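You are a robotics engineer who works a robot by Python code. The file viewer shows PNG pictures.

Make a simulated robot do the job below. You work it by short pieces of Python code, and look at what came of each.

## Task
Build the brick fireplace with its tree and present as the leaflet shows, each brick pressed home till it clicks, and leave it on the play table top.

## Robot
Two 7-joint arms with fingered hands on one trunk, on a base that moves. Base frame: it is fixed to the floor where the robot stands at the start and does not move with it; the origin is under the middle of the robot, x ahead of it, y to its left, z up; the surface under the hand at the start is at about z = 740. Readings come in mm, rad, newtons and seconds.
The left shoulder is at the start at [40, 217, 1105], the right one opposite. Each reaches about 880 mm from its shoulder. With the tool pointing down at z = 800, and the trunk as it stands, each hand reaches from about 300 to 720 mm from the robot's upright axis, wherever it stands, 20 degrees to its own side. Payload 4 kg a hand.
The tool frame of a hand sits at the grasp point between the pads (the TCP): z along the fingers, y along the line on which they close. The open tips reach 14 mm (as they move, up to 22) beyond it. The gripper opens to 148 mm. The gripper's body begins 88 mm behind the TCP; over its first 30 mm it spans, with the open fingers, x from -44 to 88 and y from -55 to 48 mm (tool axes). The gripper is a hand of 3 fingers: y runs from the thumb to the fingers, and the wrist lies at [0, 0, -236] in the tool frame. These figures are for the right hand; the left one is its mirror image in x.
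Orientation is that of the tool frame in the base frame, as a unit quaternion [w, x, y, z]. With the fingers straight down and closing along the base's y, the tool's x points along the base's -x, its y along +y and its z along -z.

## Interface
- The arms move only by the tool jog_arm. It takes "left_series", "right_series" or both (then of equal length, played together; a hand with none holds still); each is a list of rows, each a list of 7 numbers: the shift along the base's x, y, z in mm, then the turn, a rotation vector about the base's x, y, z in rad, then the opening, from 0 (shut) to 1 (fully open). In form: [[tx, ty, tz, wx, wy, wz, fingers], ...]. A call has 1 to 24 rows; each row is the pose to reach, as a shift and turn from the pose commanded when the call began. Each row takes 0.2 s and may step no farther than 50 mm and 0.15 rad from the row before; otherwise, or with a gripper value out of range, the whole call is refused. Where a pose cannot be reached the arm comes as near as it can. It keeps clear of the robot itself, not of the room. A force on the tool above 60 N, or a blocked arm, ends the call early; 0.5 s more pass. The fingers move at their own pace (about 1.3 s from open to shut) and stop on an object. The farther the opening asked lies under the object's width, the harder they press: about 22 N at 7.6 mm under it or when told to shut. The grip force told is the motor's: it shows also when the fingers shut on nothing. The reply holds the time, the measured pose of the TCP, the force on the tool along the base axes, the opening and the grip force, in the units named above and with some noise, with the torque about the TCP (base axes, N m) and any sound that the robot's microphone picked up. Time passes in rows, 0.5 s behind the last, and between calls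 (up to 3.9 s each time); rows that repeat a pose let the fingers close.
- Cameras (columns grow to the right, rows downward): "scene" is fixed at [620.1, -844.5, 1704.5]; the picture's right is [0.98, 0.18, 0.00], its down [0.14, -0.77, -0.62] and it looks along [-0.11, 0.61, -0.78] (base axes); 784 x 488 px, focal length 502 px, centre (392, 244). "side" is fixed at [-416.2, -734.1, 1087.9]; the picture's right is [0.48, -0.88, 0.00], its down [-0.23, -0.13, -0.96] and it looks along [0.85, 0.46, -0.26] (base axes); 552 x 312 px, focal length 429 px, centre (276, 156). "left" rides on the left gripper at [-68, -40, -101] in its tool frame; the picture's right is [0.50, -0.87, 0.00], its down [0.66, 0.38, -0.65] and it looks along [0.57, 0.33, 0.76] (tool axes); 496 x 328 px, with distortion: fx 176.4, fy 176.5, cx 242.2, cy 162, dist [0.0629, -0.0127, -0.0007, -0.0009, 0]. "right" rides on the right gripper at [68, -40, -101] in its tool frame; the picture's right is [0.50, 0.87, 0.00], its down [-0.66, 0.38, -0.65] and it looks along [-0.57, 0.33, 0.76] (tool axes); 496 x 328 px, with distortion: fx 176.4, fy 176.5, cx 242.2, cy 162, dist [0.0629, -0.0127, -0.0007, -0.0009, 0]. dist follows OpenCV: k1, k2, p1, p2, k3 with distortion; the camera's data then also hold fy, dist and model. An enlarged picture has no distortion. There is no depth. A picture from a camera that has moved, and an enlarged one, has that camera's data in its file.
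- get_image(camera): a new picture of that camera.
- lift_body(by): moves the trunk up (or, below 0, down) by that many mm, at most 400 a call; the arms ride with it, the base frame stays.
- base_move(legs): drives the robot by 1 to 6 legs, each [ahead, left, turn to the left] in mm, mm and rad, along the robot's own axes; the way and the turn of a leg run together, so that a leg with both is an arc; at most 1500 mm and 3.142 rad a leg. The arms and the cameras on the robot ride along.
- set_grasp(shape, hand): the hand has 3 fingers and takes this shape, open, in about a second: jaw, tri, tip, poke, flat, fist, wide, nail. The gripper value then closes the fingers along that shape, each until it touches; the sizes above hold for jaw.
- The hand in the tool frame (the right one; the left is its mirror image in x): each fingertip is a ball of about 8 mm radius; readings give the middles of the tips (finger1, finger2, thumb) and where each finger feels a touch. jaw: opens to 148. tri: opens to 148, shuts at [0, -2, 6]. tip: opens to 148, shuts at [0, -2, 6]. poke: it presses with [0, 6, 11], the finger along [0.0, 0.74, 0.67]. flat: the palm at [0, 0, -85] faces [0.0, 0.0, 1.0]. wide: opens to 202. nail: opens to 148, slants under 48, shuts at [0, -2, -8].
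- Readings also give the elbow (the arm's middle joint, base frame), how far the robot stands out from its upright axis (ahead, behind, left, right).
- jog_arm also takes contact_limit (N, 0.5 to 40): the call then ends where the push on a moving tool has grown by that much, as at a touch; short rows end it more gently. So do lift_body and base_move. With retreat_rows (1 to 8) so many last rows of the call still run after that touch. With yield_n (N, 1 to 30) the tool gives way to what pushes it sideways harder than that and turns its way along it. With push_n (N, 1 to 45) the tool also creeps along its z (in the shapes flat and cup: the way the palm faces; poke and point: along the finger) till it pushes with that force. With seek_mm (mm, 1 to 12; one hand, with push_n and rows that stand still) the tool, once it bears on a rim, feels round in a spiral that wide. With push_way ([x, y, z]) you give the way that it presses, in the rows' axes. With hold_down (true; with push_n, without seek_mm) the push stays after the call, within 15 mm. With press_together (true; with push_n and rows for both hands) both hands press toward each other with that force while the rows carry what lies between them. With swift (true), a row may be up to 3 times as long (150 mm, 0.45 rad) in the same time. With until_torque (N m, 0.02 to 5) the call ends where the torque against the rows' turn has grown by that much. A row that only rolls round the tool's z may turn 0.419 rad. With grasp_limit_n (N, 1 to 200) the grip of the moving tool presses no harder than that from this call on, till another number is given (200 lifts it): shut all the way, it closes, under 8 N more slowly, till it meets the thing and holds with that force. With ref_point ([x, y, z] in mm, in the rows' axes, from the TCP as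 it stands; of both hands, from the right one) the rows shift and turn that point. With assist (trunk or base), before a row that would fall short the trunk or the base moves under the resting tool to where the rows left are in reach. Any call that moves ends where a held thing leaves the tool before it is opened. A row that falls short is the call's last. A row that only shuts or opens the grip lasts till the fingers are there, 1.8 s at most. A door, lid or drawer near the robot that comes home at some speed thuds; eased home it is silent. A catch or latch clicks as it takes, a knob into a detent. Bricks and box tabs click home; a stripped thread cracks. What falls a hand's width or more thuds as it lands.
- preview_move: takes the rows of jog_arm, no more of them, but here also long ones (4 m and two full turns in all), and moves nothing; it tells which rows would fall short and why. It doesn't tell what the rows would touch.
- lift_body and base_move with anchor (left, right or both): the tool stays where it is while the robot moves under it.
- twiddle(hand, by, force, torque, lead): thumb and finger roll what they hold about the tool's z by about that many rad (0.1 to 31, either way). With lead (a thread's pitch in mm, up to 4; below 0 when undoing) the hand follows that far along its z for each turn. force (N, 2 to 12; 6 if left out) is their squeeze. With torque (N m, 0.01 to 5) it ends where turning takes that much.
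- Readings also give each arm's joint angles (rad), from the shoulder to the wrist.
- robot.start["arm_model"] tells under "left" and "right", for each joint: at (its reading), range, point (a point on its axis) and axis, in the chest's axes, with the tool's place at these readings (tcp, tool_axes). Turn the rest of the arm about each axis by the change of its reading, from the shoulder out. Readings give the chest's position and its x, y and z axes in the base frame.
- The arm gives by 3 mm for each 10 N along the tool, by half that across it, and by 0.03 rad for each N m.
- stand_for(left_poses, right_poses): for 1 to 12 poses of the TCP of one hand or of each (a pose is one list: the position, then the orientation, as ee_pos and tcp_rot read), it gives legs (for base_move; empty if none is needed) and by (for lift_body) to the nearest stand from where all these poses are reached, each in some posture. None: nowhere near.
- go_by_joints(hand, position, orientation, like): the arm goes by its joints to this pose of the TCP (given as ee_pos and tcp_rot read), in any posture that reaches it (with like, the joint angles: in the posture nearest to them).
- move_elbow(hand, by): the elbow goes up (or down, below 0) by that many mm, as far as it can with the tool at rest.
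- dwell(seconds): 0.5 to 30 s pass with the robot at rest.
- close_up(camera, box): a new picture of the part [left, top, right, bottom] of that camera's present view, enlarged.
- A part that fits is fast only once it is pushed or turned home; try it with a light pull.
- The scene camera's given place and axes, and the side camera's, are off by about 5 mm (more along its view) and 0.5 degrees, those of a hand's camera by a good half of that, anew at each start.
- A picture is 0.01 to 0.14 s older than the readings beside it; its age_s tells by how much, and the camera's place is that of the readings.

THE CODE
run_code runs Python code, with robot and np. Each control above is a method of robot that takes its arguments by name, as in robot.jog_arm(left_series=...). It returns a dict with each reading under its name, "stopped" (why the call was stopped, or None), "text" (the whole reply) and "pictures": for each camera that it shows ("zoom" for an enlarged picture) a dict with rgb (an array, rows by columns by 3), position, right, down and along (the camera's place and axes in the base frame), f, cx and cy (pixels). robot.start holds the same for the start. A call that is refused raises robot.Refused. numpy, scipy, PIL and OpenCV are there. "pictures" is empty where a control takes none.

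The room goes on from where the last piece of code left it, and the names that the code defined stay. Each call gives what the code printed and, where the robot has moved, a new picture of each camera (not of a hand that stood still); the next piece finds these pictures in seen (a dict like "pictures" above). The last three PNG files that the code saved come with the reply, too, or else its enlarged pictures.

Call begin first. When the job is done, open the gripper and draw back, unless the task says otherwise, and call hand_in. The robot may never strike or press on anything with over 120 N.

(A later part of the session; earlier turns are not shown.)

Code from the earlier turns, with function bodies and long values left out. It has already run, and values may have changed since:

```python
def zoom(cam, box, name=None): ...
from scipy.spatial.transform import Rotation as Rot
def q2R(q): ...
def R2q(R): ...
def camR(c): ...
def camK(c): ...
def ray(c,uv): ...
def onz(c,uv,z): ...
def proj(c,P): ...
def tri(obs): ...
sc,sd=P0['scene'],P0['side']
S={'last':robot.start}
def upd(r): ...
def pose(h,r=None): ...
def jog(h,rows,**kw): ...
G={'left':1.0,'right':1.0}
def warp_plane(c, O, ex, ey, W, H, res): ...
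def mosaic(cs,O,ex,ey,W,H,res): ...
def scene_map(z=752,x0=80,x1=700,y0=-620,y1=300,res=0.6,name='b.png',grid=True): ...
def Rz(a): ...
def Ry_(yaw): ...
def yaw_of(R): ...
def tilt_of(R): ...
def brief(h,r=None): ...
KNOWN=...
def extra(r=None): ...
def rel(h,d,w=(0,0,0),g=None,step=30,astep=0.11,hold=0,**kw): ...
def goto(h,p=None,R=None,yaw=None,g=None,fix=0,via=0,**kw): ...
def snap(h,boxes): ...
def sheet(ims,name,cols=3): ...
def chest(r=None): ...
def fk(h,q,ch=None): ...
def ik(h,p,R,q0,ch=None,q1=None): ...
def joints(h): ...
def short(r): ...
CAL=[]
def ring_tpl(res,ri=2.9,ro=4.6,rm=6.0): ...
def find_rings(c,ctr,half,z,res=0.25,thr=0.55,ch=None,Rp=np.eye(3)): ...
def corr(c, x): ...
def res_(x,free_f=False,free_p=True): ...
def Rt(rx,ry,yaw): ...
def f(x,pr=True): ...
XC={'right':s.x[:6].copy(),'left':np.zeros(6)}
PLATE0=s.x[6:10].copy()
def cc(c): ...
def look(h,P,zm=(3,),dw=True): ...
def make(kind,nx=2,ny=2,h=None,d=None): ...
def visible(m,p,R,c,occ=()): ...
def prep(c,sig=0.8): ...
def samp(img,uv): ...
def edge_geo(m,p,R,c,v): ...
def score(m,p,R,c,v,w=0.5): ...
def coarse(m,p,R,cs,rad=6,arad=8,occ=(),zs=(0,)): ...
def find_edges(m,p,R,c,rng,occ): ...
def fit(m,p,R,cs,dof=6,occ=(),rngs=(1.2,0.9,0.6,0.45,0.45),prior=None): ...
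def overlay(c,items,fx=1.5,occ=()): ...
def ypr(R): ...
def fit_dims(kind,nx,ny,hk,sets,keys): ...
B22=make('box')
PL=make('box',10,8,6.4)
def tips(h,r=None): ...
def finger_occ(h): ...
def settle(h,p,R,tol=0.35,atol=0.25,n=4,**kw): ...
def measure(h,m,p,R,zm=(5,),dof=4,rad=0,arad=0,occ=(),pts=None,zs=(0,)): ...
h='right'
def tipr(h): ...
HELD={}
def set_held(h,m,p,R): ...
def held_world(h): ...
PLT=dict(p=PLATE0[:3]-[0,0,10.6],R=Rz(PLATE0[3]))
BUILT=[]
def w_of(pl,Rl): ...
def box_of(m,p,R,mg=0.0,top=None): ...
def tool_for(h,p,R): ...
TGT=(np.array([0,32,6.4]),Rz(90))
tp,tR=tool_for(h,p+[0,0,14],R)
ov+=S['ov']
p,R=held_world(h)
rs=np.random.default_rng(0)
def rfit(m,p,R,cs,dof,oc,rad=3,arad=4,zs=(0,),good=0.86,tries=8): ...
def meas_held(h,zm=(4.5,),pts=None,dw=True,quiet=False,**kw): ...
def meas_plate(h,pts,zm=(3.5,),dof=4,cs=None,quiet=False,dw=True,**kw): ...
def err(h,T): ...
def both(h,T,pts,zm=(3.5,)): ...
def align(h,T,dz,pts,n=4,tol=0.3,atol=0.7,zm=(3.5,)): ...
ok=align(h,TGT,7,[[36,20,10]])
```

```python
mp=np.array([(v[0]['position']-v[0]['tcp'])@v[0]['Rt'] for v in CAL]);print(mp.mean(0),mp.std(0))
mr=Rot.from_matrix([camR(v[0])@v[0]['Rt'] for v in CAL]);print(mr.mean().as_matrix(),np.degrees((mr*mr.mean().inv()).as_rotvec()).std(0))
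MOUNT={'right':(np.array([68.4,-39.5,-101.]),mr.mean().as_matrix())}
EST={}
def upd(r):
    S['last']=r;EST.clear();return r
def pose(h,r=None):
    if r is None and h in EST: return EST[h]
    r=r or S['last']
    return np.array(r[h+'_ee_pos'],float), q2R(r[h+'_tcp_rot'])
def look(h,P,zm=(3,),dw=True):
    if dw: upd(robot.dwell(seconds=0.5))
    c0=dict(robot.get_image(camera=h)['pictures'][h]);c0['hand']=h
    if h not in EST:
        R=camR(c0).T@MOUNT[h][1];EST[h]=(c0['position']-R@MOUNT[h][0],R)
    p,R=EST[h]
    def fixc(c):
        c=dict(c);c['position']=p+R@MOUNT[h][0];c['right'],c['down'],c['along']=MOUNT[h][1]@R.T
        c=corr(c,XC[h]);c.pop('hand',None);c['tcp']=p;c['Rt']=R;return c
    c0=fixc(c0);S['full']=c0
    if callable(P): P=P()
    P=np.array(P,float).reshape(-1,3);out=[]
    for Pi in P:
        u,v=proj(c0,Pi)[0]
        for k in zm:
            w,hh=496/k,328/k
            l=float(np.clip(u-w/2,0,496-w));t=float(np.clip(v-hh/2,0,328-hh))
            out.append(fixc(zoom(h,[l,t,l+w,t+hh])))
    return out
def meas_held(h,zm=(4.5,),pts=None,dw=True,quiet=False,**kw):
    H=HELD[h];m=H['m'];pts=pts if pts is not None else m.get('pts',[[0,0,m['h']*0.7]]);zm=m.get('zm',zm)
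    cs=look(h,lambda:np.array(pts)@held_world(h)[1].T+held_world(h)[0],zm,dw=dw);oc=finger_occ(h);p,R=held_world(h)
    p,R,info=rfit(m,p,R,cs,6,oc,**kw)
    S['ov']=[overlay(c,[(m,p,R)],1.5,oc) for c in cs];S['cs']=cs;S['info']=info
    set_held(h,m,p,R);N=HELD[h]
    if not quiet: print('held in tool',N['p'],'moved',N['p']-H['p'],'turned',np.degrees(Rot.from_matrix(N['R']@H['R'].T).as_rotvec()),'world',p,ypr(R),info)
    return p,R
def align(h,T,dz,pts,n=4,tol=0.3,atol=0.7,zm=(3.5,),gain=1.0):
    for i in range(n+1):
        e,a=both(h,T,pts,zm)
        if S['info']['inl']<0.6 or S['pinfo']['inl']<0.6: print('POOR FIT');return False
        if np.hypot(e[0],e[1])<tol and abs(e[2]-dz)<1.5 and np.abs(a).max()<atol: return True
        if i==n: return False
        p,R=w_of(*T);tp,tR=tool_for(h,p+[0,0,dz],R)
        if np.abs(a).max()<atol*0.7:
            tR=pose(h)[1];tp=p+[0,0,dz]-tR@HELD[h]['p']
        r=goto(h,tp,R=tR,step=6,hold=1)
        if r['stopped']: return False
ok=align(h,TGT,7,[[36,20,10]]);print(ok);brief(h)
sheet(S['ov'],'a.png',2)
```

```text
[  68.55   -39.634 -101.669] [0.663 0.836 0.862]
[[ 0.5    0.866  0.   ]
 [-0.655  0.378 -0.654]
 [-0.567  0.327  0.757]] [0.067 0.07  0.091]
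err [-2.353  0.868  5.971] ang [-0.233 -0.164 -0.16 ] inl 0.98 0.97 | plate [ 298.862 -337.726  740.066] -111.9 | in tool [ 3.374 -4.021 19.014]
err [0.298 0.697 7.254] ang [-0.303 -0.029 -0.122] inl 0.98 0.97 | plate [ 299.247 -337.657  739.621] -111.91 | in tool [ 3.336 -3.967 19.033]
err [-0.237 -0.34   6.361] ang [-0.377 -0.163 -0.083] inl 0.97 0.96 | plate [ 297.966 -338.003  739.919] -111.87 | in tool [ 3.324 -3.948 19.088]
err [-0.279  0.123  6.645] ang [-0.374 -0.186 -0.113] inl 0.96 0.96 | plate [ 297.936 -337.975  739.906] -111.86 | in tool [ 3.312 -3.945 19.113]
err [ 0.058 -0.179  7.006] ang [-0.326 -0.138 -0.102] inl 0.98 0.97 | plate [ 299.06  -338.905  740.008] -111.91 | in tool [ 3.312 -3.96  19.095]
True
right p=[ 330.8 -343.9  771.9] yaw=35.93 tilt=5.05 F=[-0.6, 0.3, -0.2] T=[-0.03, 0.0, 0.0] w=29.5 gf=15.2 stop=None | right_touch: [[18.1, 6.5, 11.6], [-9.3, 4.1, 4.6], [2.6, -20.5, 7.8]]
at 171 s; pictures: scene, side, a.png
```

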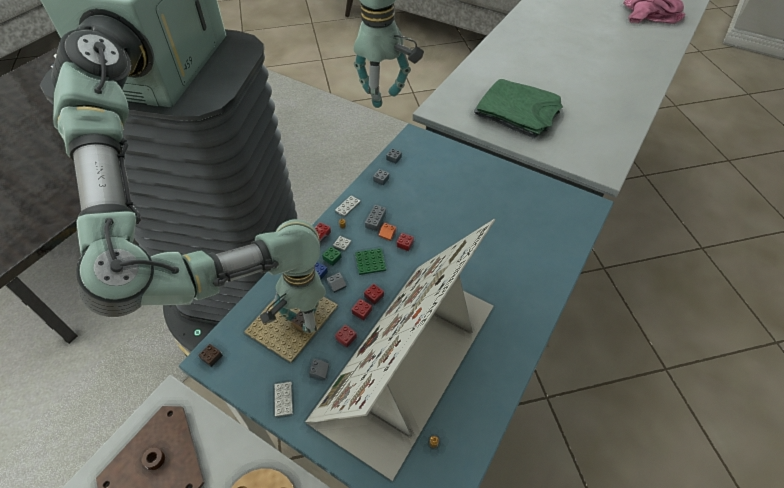

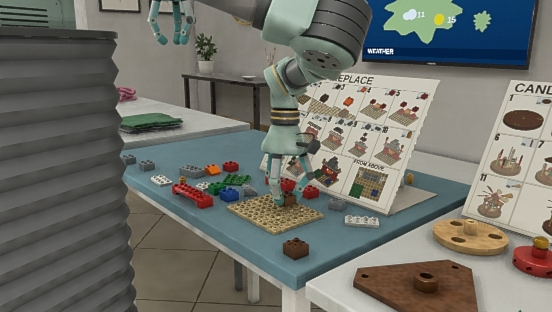

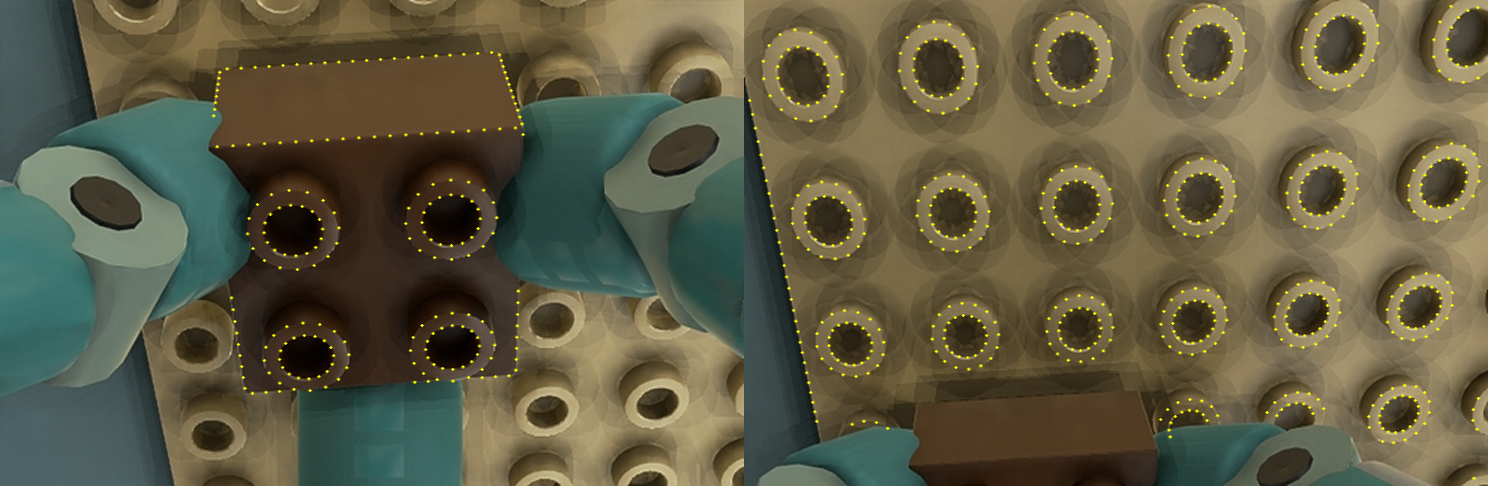

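```python
def force(h):
    r=S['last'];return np.array(r.get(h+'_mean force',r[h+'_contact_force']),float)
def sounds(r=None):
    r=r or S['last']
    for l in r['text'].split('\n'):
        k=l.split(':')[0]
        if k not in KNOWN and not k.endswith('_touch') and not k.endswith('mean force') and l.strip(): print('   >>',l)
for i in range(8):
    r=rel(h,[0,0,-1.5],hold=1);sounds()
    e,a=both(h,TGT,[[36,20,10]]);sounds();F=force(h);print('    F',F,S['last']['right_ft_torque'],'gf',S['last']['right_grip_force'])
    if F[2]>12 or e[2]<0.3: break
sheet(S['ov'],'a.png',2)
```

```text
err [-0.063  0.228  6.286] ang [-0.323 -0.167 -0.117] inl 0.98 0.97 | plate [ 297.367 -338.434  739.905] -111.96 | in tool [ 3.323 -3.95  19.093]
    F [ 0.14  0.1  -0.18] [-0.01, 0.0, 0.04] gf 15.1
err [ 0.319 -0.17   4.607] ang [-0.272 -0.1   -0.105] inl 0.98 0.97 | plate [ 299.214 -338.854  739.558] -111.92 | in tool [ 3.325 -3.958 19.08 ]
    F [-0.03  0.16  0.02] [0.0, -0.02, -0.01] gf 16.1
err [-0.352 -0.081  3.228] ang [-0.32   0.149 -0.066] inl 0.98 0.98 | plate [ 299.189 -338.591  740.303] -111.83 | in tool [ 3.33  -3.956 19.035]
    F [0.46 0.2  0.95] [-0.04, 0.0, 0.01] gf 15.0
err [-0.353 -0.04   2.968] ang [ 0.196  1.433 -0.093] inl 0.99 0.98 | plate [ 299.102 -338.663  740.301] -111.83 | in tool [ 3.28  -3.841 18.762]
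    F [0.8  0.45 2.32] [0.0, -0.03, -0.03] gf 21.3
err [-0.371 -0.028  2.932] ang [ 0.393  1.849 -0.049] inl 0.98 0.97 | plate [ 298.586 -338.049  739.237] -111.8 | in tool [ 3.278 -3.854 18.65 ]
    F [-0.04  0.89  6.07] [-0.08, 0.02, 0.0] gf 21.7
err [-0.339 -0.051  2.762] ang [0.308 2.113 0.017] inl 0.99 0.98 | plate [ 298.579 -338.053  739.221] -111.78 | in tool [ 3.363 -3.727 18.523]
    F [-1.91 -0.32  9.25] [-0.09, 0.09, -0.04] gf 22.3
err [-0.395  0.06   2.246] ang [ 0.58   2.456 -0.047] inl 0.97 0.98 | plate [ 298.169 -338.219  739.723] -111.78 | in tool [ 3.24  -3.884 18.423]
    F [-1.27 -0.3  10.21] [-0.06, 0.07, 0.0] gf 22.0
err [-0.372  0.02   1.791] ang [ 1.123  6.353 -0.186] inl 0.98 0.98 | plate [ 298.809 -339.083  739.097] -111.82 | in tool [ 3.826 -3.99  17.728]
    F [-0.36  0.31 11.45] [-0.11, 0.16, 0.04] gf 22.0
at 181 s; pictures: scene, right, side, a.png
```

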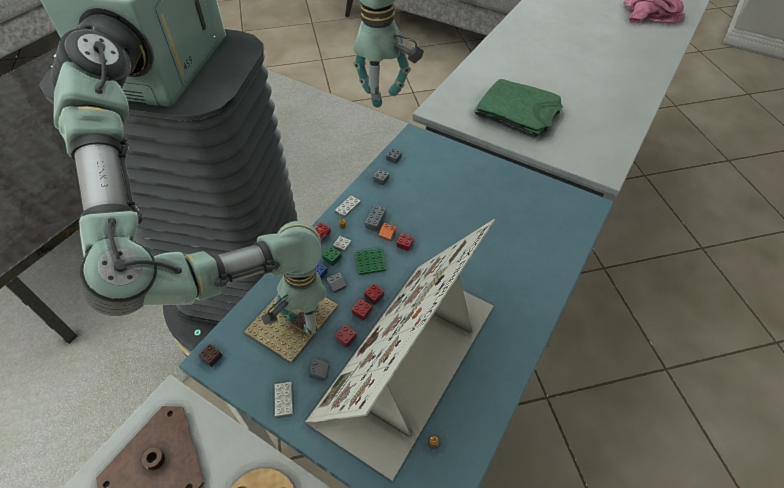

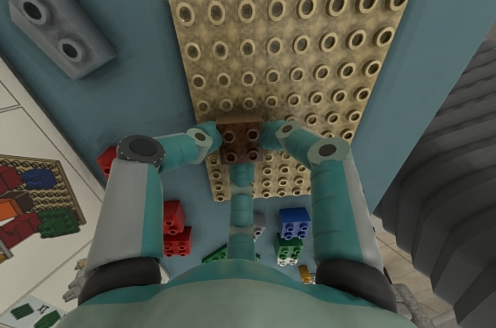

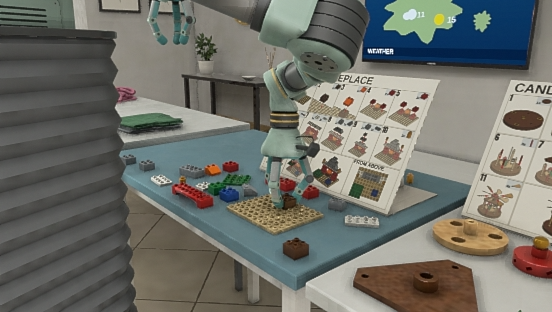

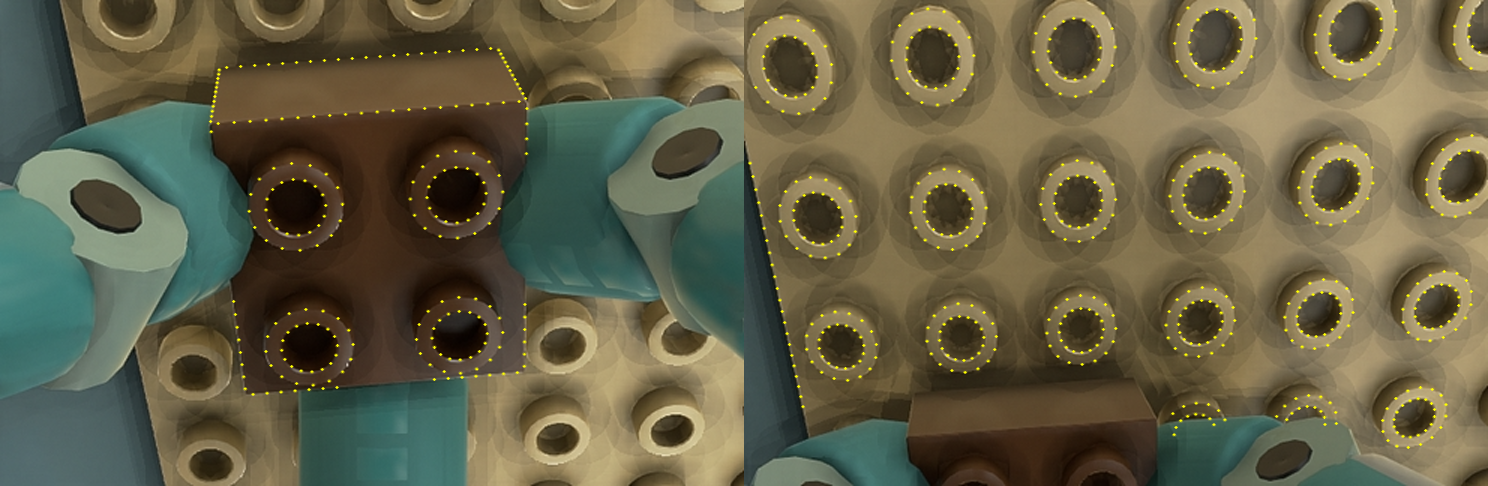

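```python
for i in range(3):
    r=rel(h,[0,0,-2],hold=1);sounds()
    e,a=both(h,TGT,[[36,20,10]]);sounds();F=force(h);print('    F',F,S['last']['right_ft_torque'],'gf',S['last']['right_grip_force'],S['last'].get('right_touch'))
    if F[2]>25 or e[2]<0.3: break
sheet(S['ov'],'a.png',2)
```

```text
err [-0.347 -0.033  1.743] ang [ 0.895  6.4   -0.185] inl 0.97 0.96 | plate [ 298.844 -339.039  739.151] -111.81 | in tool [ 4.08  -4.118 17.532]
    F [-1.59  0.17 16.46] [-0.14, 0.19, -0.02] gf 21.8 [[17.7, 5.9, 12.2], [-7.7, 3.4, 2.3], [3.0, -21.1, 8.4]]
err [-0.219  0.058  1.111] ang [ 0.094  4.483 -0.098] inl 0.96 0.95 | plate [ 299.032 -336.999  739.748] -111.73 | in tool [ 5.872 -4.3   15.649]
    F [-0.4   2.13 15.04] [-0.13, 0.14, 0.05] gf 22.5 [[16.9, 9.3, 9.1], [-4.9, 4.5, 1.3], [1.6, -20.3, 7.3]]
err [-0.218  0.065  1.073] ang [ 0.136  4.242 -0.145] inl 0.96 0.95 | plate [ 299.078 -337.035  739.786] -111.74 | in tool [ 5.919 -4.212 15.636]
    F [-0.96  3.   18.28] [-0.11, 0.17, 0.04] gf 22.4 [[16.3, 9.4, 11.4], [-4.6, 3.5, 2.1], [1.6, -20.0, 7.3]]
at 184 s; pictures: scene, side, a.png
```

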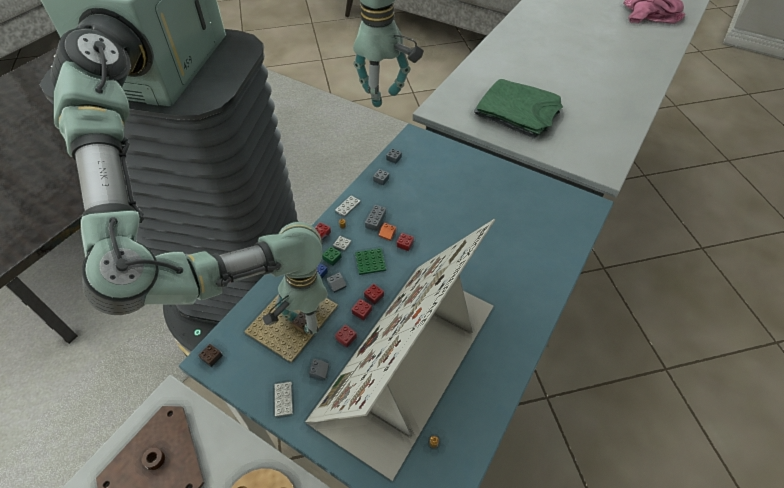

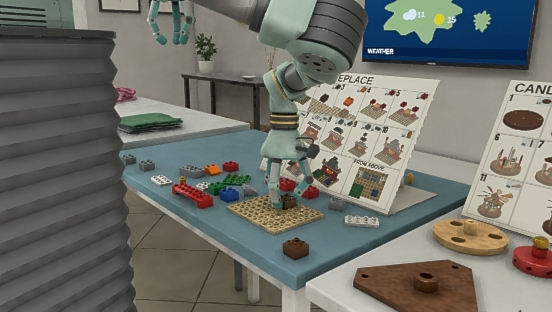

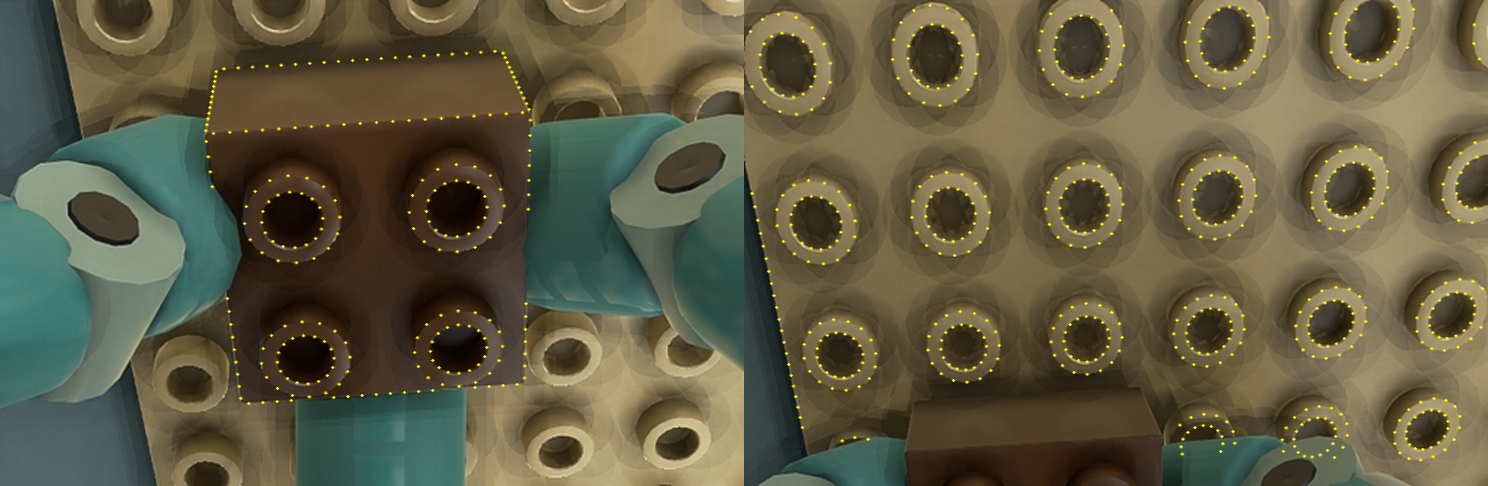

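```python
r=rel(h,[0,0,5],step=2.5,hold=1);brief(h);sounds()
pb,Rb=held_world(h)
G[h]=0.38;r=jog(h,[[0,0,0,0,0,0,0.38]]*2);brief(h);sounds();HELD.pop(h)
r=rel(h,[0,0,30],step=8);brief(h);sounds()
p,R=w_of(*TGT)
r=goto(h,p+[0,0,19.2+4.2+14+12],yaw=38,step=10);brief(h)
def check(h,m,T,pts,dof=6,zm=(4.5,),pzm=(3.5,),mpts=None,dw=True,P0=None,excl=None):
    # pose of a placed part against the plate
    BUILT.append((m,T[0],T[1],'tmp'))
    try: meas_plate(h,pts,pzm,quiet=True,dw=dw)
    finally: BUILT.pop()
    ov=S['ov'];p,R=w_of(*(P0 or T));mpts=mpts if mpts is not None else m.get('pts',[[0,0,m['h']*0.7]])
    cs=look(h,np.array(mpts)@R.T+p,m.get('zm',zm),dw=False)
    oc=finger_occ(h)+[box_of(mm,*w_of(pl,Rl),-0.2,0) for mm,pl,Rl,nm in BUILT if mm is not m or np.abs(pl-T[0]).max()>1]
    p,R,info=rfit(m,p,R,cs,dof,oc,zs=(0,2));S['ov']=[overlay(c,[(m,p,R)],1.5,oc) for c in cs]+ov
    e=(p-PLT['p'])@PLT['R']-T[0];a=np.degrees(Rot.from_matrix(PLT['R'].T@R@T[1].T).as_rotvec())
    print('placed err',e,'ang',a,'inl',info['inl'],S['pinfo']['inl'],'| plate',PLT['p'],round(ypr(PLT['R'])[0],2));return e,a
check(h,B22,TGT,[[36,20,10]]);ov=S['ov']
G[h]=0;r=jog(h,[[0,0,0,0,0,0,0]]*2);r=upd(robot.dwell(seconds=0.5));brief(h);tipr(h)
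p,R=pose(h);u,v=proj(sd,p)[0];ov.append(zoom('side',[u-46,v-22,u+46,v+30])['rgb'])
sheet(ov,'a.png',2)
```

```text
right p=[ 332.1 -341.4  761.7] yaw=36.04 tilt=4.94 F=[1.2, 2.7, 6.7] T=[-0.06, 0.04, 0.02] w=31.2 gf=21.9 stop=None | right_touch: [[15.7, 9.0, 9.4], [-5.0, 4.1, 1.3], [2.3, -20.0, 6.4]]
right p=[ 333.6 -342.9  763.6] yaw=35.67 tilt=4.82 F=[1.4, -1.1, 3.3] T=[0.01, -0.11, -0.05] w=58.8 gf=8.4 stop=None | right_touch: [None, [-25.1, 14.8, 12.9], [1.8, -43.9, 14.7]]
STOPPED stopped in row 3 (right hand): the held thing left the tool; the commanded pose is now the measured one
right p=[ 331.4 -343.8  767.2] yaw=35.93 tilt=5.17 F=[-0.2, 0.9, -0.1] T=[-0.01, 0.01, 0.01] w=56.9 gf=0.0 stop=stopped in row 3 (right hand): the held thing left the tool; the commanded pose is now the measured one | right_touch: [None, [-29.6, 22.4, 15.0], None]
   >> stopped in row 3 (right hand): the held thing left the tool; the commanded pose is now the measured one
right p=[ 328.9 -350.5  796.3] yaw=37.92 tilt=0.26 F=[-0.4, -0.2, 0.3] T=[0.0, 0.02, 0.02] w=56.7 gf=0.1 stop=None
placed err [ 0.788 -0.201  2.042] ang [-0.485  2.029  0.029] inl 0.64 0.93 | plate [ 303.068 -335.41   740.083] -109.12
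right p=[ 329.1 -350.5  796.1] yaw=37.92 tilt=0.26 F=[0.0, 0.5, -0.2] T=[-0.04, -0.03, 0.01] w=0.1 gf=22.8 stop=None
  tips r [5.456 7.669 4.809] az [ 41.285 140.29  -86.424] z [5.8 5.7 6. ]
at 193 s; pictures: scene, right, side, a.png
```

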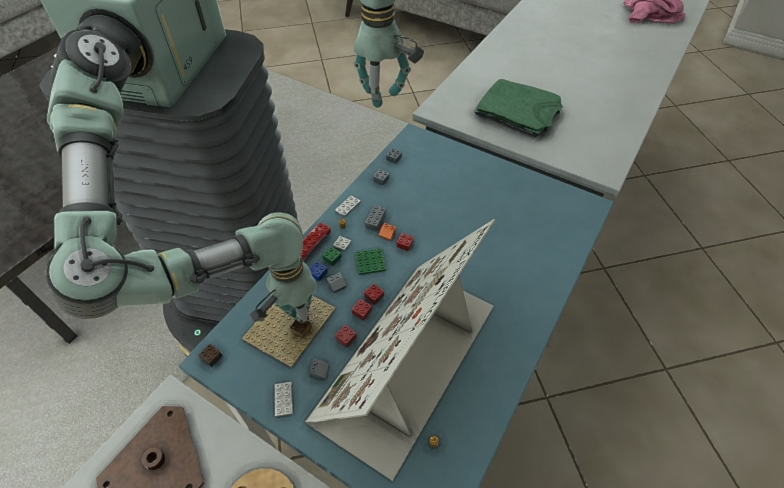

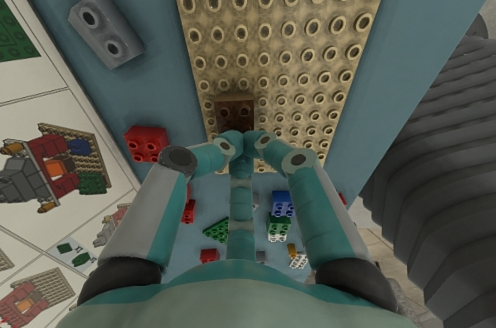

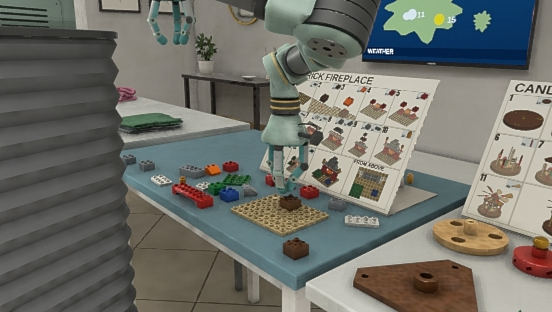

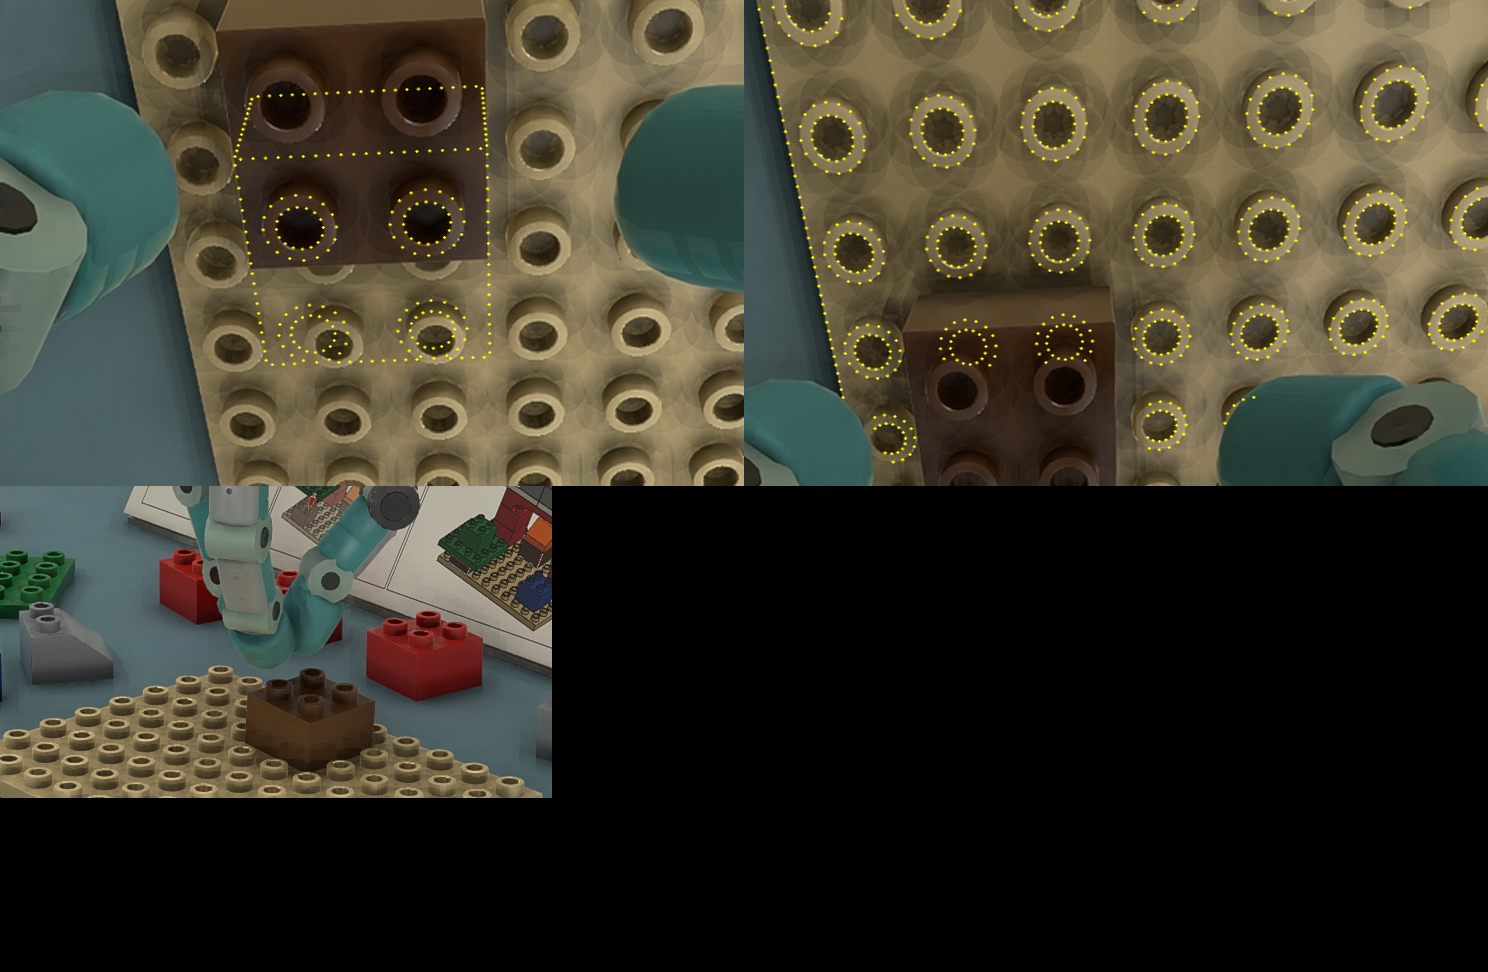

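```python
def replate(h,show=True):
    cs=look(h,[w_of([0,0,10],np.eye(3))[0]],(1.8,))
    best=None;p0,R0=PLT['p'].copy(),PLT['R'].copy();res=[]
    oc0=finger_occ(h)+([box_of(HELD[h]['m'],*held_world(h),1)] if h in HELD else [])
    p0,R0=coarse(PL,p0,R0,cs,8,8,oc0)
    for i in (-1,0,1):
        for j in (-1,0,1):
            p=p0+R0@[16*i,16*j,0];oc=oc0+[box_of(m,p+R0@pl,R0@Rl,0.5) for m,pl,Rl,_ in BUILT]
            p,R,info=fit(PL,p,R0,cs,4,oc,rngs=(1.4,0.8,0.6));res.append((info['inl'],i,j))
            if best is None or info['inl']>best[2]['inl']: best=(p,R,info,oc)
    print('replate',sorted(res)[::-1][:3],best[0],ypr(best[1]),'moved',best[0]-PLT['p']);PLT.update(p=best[0],R=best[1])
    S['ov']=[overlay(cs[0],[(PL,best[0],best[1])],2,best[3])]
r=rel(h,[0,0,25],g=0.6)
replate(h);ov=S['ov']
check(h,B22,TGT,[[36,20,10]]);ov+=S['ov'][:1]
sheet(ov,'a.png',2)
```

```text
replate [(0.85, 1, 0), (0.74, 0, 0), (0.72, 1, -1)] [ 297.059 -349.461  739.695] [-109.038    0.       0.   ] moved [ -6.009 -14.051  -0.388]
placed err [-0.313  0.089  0.859] ang [ 0.218  4.204 -0.158] inl 0.96 0.99 | plate [ 297.025 -349.467  739.677] -109.04
at 195 s; pictures: scene, right, side, a.png
```

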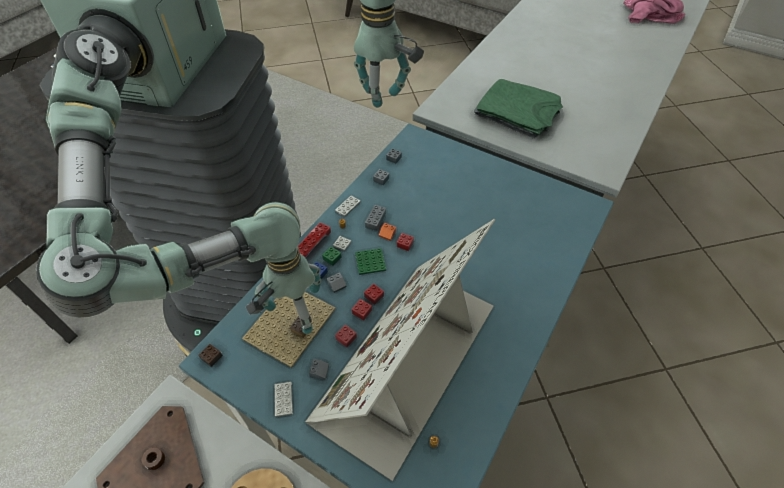

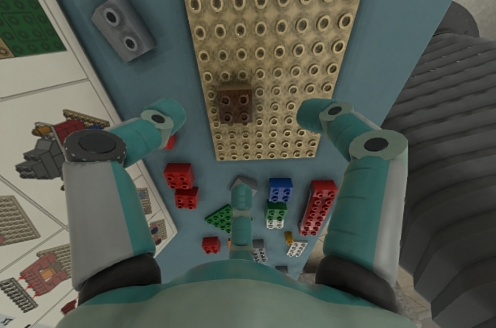

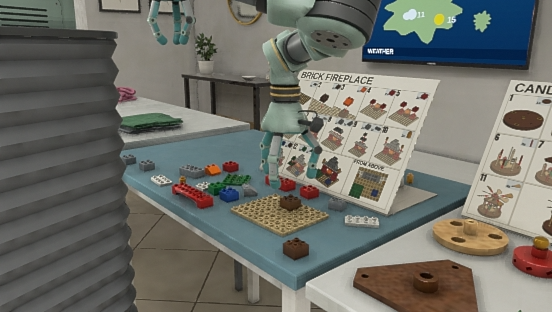

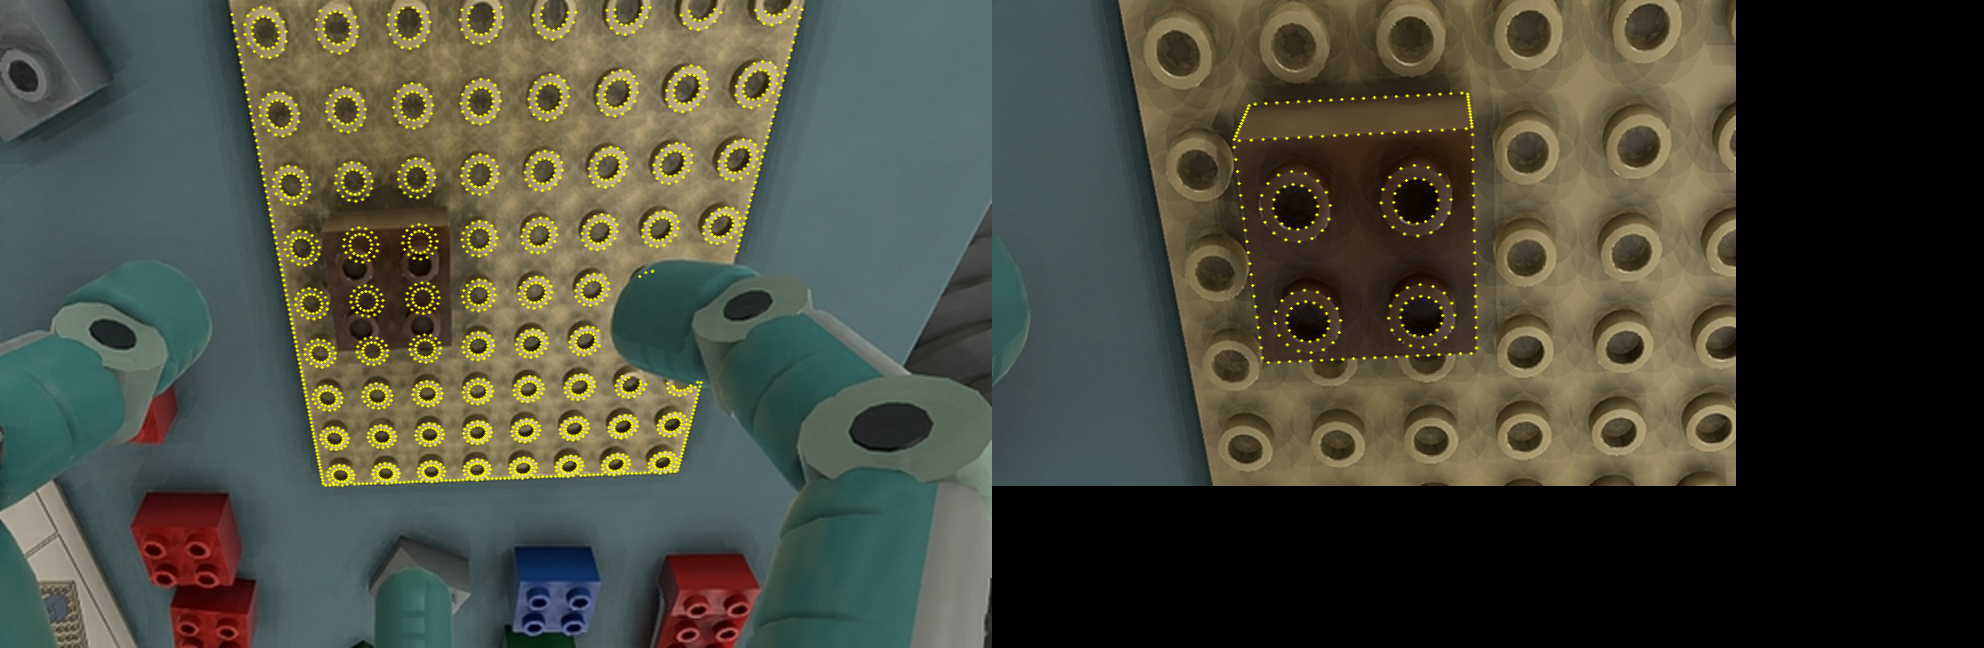

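```python
p,R=w_of(np.array([-1.5,32,6.4]),np.eye(3))
r=goto(h,p+[0,0,19.2+4.2+14+14],yaw=41,g=0,step=10,hold=4);brief(h)
meas_plate(h,[[36,20,10]]);p,R=w_of(np.array([-1.5,32,6.4]),np.eye(3))
r=goto(h,p+[0,0,19.2+4.2+14+3],yaw=41,step=4,hold=1);brief(h)
for i in range(12):
    r=rel(h,[0,0,-2],hold=2);sounds();F=force(h);print(i,pose(h)[0]-p,F,r['right_grip_width'],r.get('right_touch'))
    if F[2]>27 or 'click' in r['text']: break
tipr(h)
pp,R=pose(h);u,v=proj(sd,pp)[0];ov=[zoom('side',[u-46,v-22,u+46,v+30])['rgb'],zoom('right',[190,90,300,165])['rgb']]
sheet(ov,'a.png',2)
```

```text
right p=[ 329.8 -358.3  796.7] yaw=40.96 tilt=0.32 F=[1.2, 0.0, -0.3] T=[0.01, 0.01, -0.01] w=38.7 gf=0.0 stop=None
plate [ 298.209 -351.914  740.598] [-109.123    0.       0.   ] moved [ 1.185 -2.448  0.921] {'inl': 0.92, 'mad': 0.044, 'n': 896}
right p=[ 328.8 -358.4  786.7] yaw=40.96 tilt=0.11 F=[1.0, -0.2, 0.6] T=[0.01, -0.01, 0.0] w=0.0 gf=22.5 stop=None
0 [-0.035  2.78  39.502] [ 0.65 -0.02  5.69] 0.0 None
1 [ 0.865  2.48  38.502] [0.34 0.91 7.8 ] 0.0 None
2 [ 1.565  3.08  37.302] [ 0.65  2.11 10.84] 0.0 None
   >> heard: click
3 [ 1.565  3.18  37.002] [-0.55  1.35 14.38] 0.0 None
  tips r [6.435 6.648 3.701] az [ 32.949 136.219 -91.548] z [5.1 5.8 5.5]
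at 202 s; pictures: scene, right, side, a.png
```

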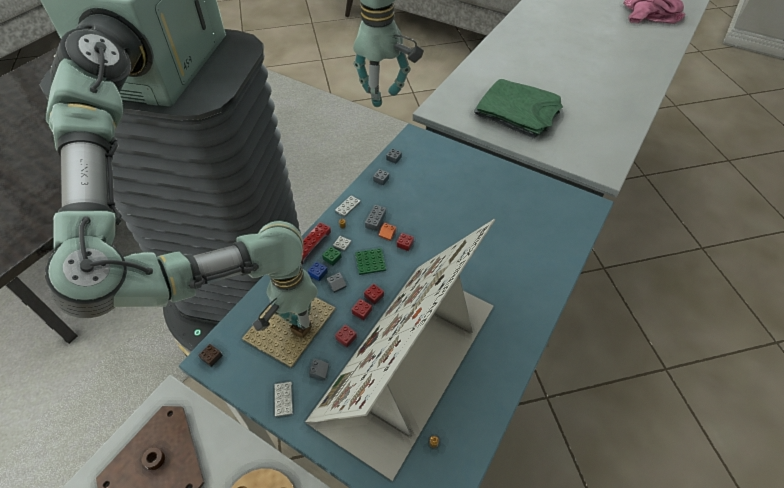

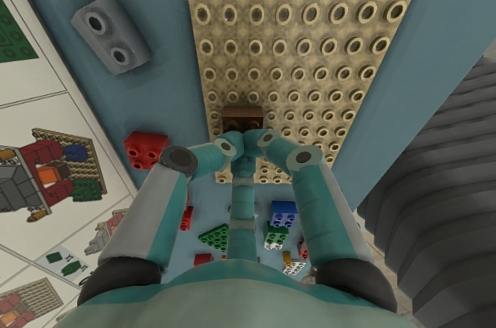

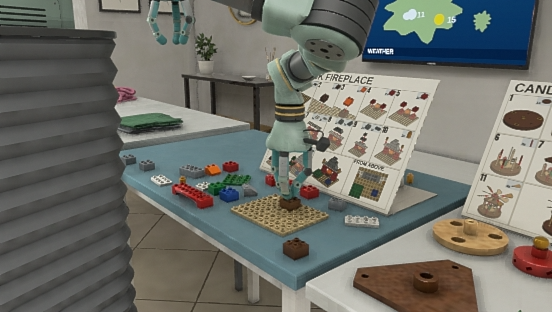

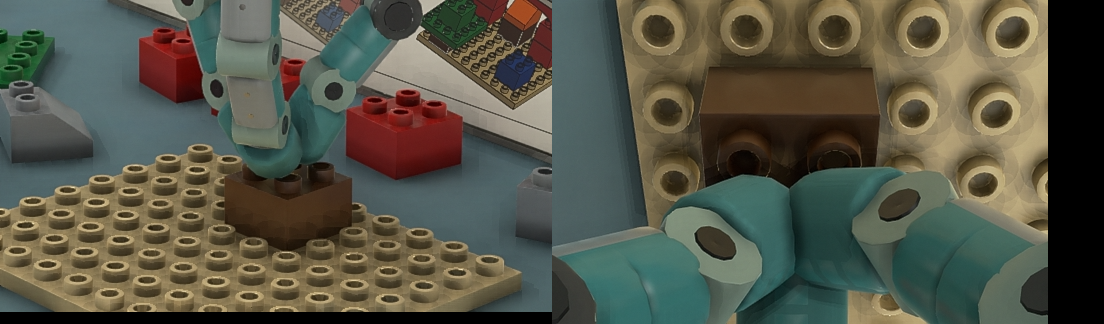

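```python
r=rel(h,[0,0,12],step=4);r=rel(h,[0,0,30],step=15);r=rel(h,[0,0,0],g=0.45);
check(h,B22,TGT,[[36,20,10]]);ov=S['ov'][:1]
BUILT.append((B22,TGT[0],TGT[1],'brown1'))
r=goto(h,[380,-220,880],yaw=60);r=goto(h,[466,-60,830],yaw=60);brief(h);joints(h);extra()
r=goto(h,[466,-60,800],yaw=60);brief(h)
SL=make('slope')
cs=look(h,[466,-62,752],(2.5,5.5));oc=finger_occ(h)
p,R=coarse(SL,np.array([466,-62,740.]),Rz(-14),cs[1:],9,12,oc);p,R,info=rfit(SL,p,R,cs[1:],4,oc);print(p,ypr(R),info)
ov+=[overlay(c,[(SL,p,R)],1.5,oc) for c in cs]
sheet(ov,'a.png',2)
```

```text
placed err [-0.354  0.052 -0.348] ang [ 0.195  0.018 -0.101] inl 0.92 0.99 | plate [ 297.798 -350.211  739.311] -109.05
right p=[466.5 -60.8 830.4] yaw=59.84 tilt=0.11 F=[0.3, -0.4, -0.1] T=[0.01, -0.02, 0.0] w=66.2 gf=0.1 stop=None
  q [1.194, 0.346, -1.443, 1.48, -2.524, 1.847, 1.061] elbow [300.1, -296.1, 1095.0] chest [-46.8, 13.4, 1224.4]
right p=[468.1 -59.2 799.4] yaw=60.26 tilt=0.41 F=[0.7, -0.2, -0.8] T=[-0.02, -0.02, 0.0] w=66.2 gf=0.0 stop=None
[456.597 -65.352 739.281] [-16.164   0.      0.   ] {'inl': 0.96, 'mad': 0.067, 'n': 221}
at 211 s; pictures: scene, right, side, a.png
```

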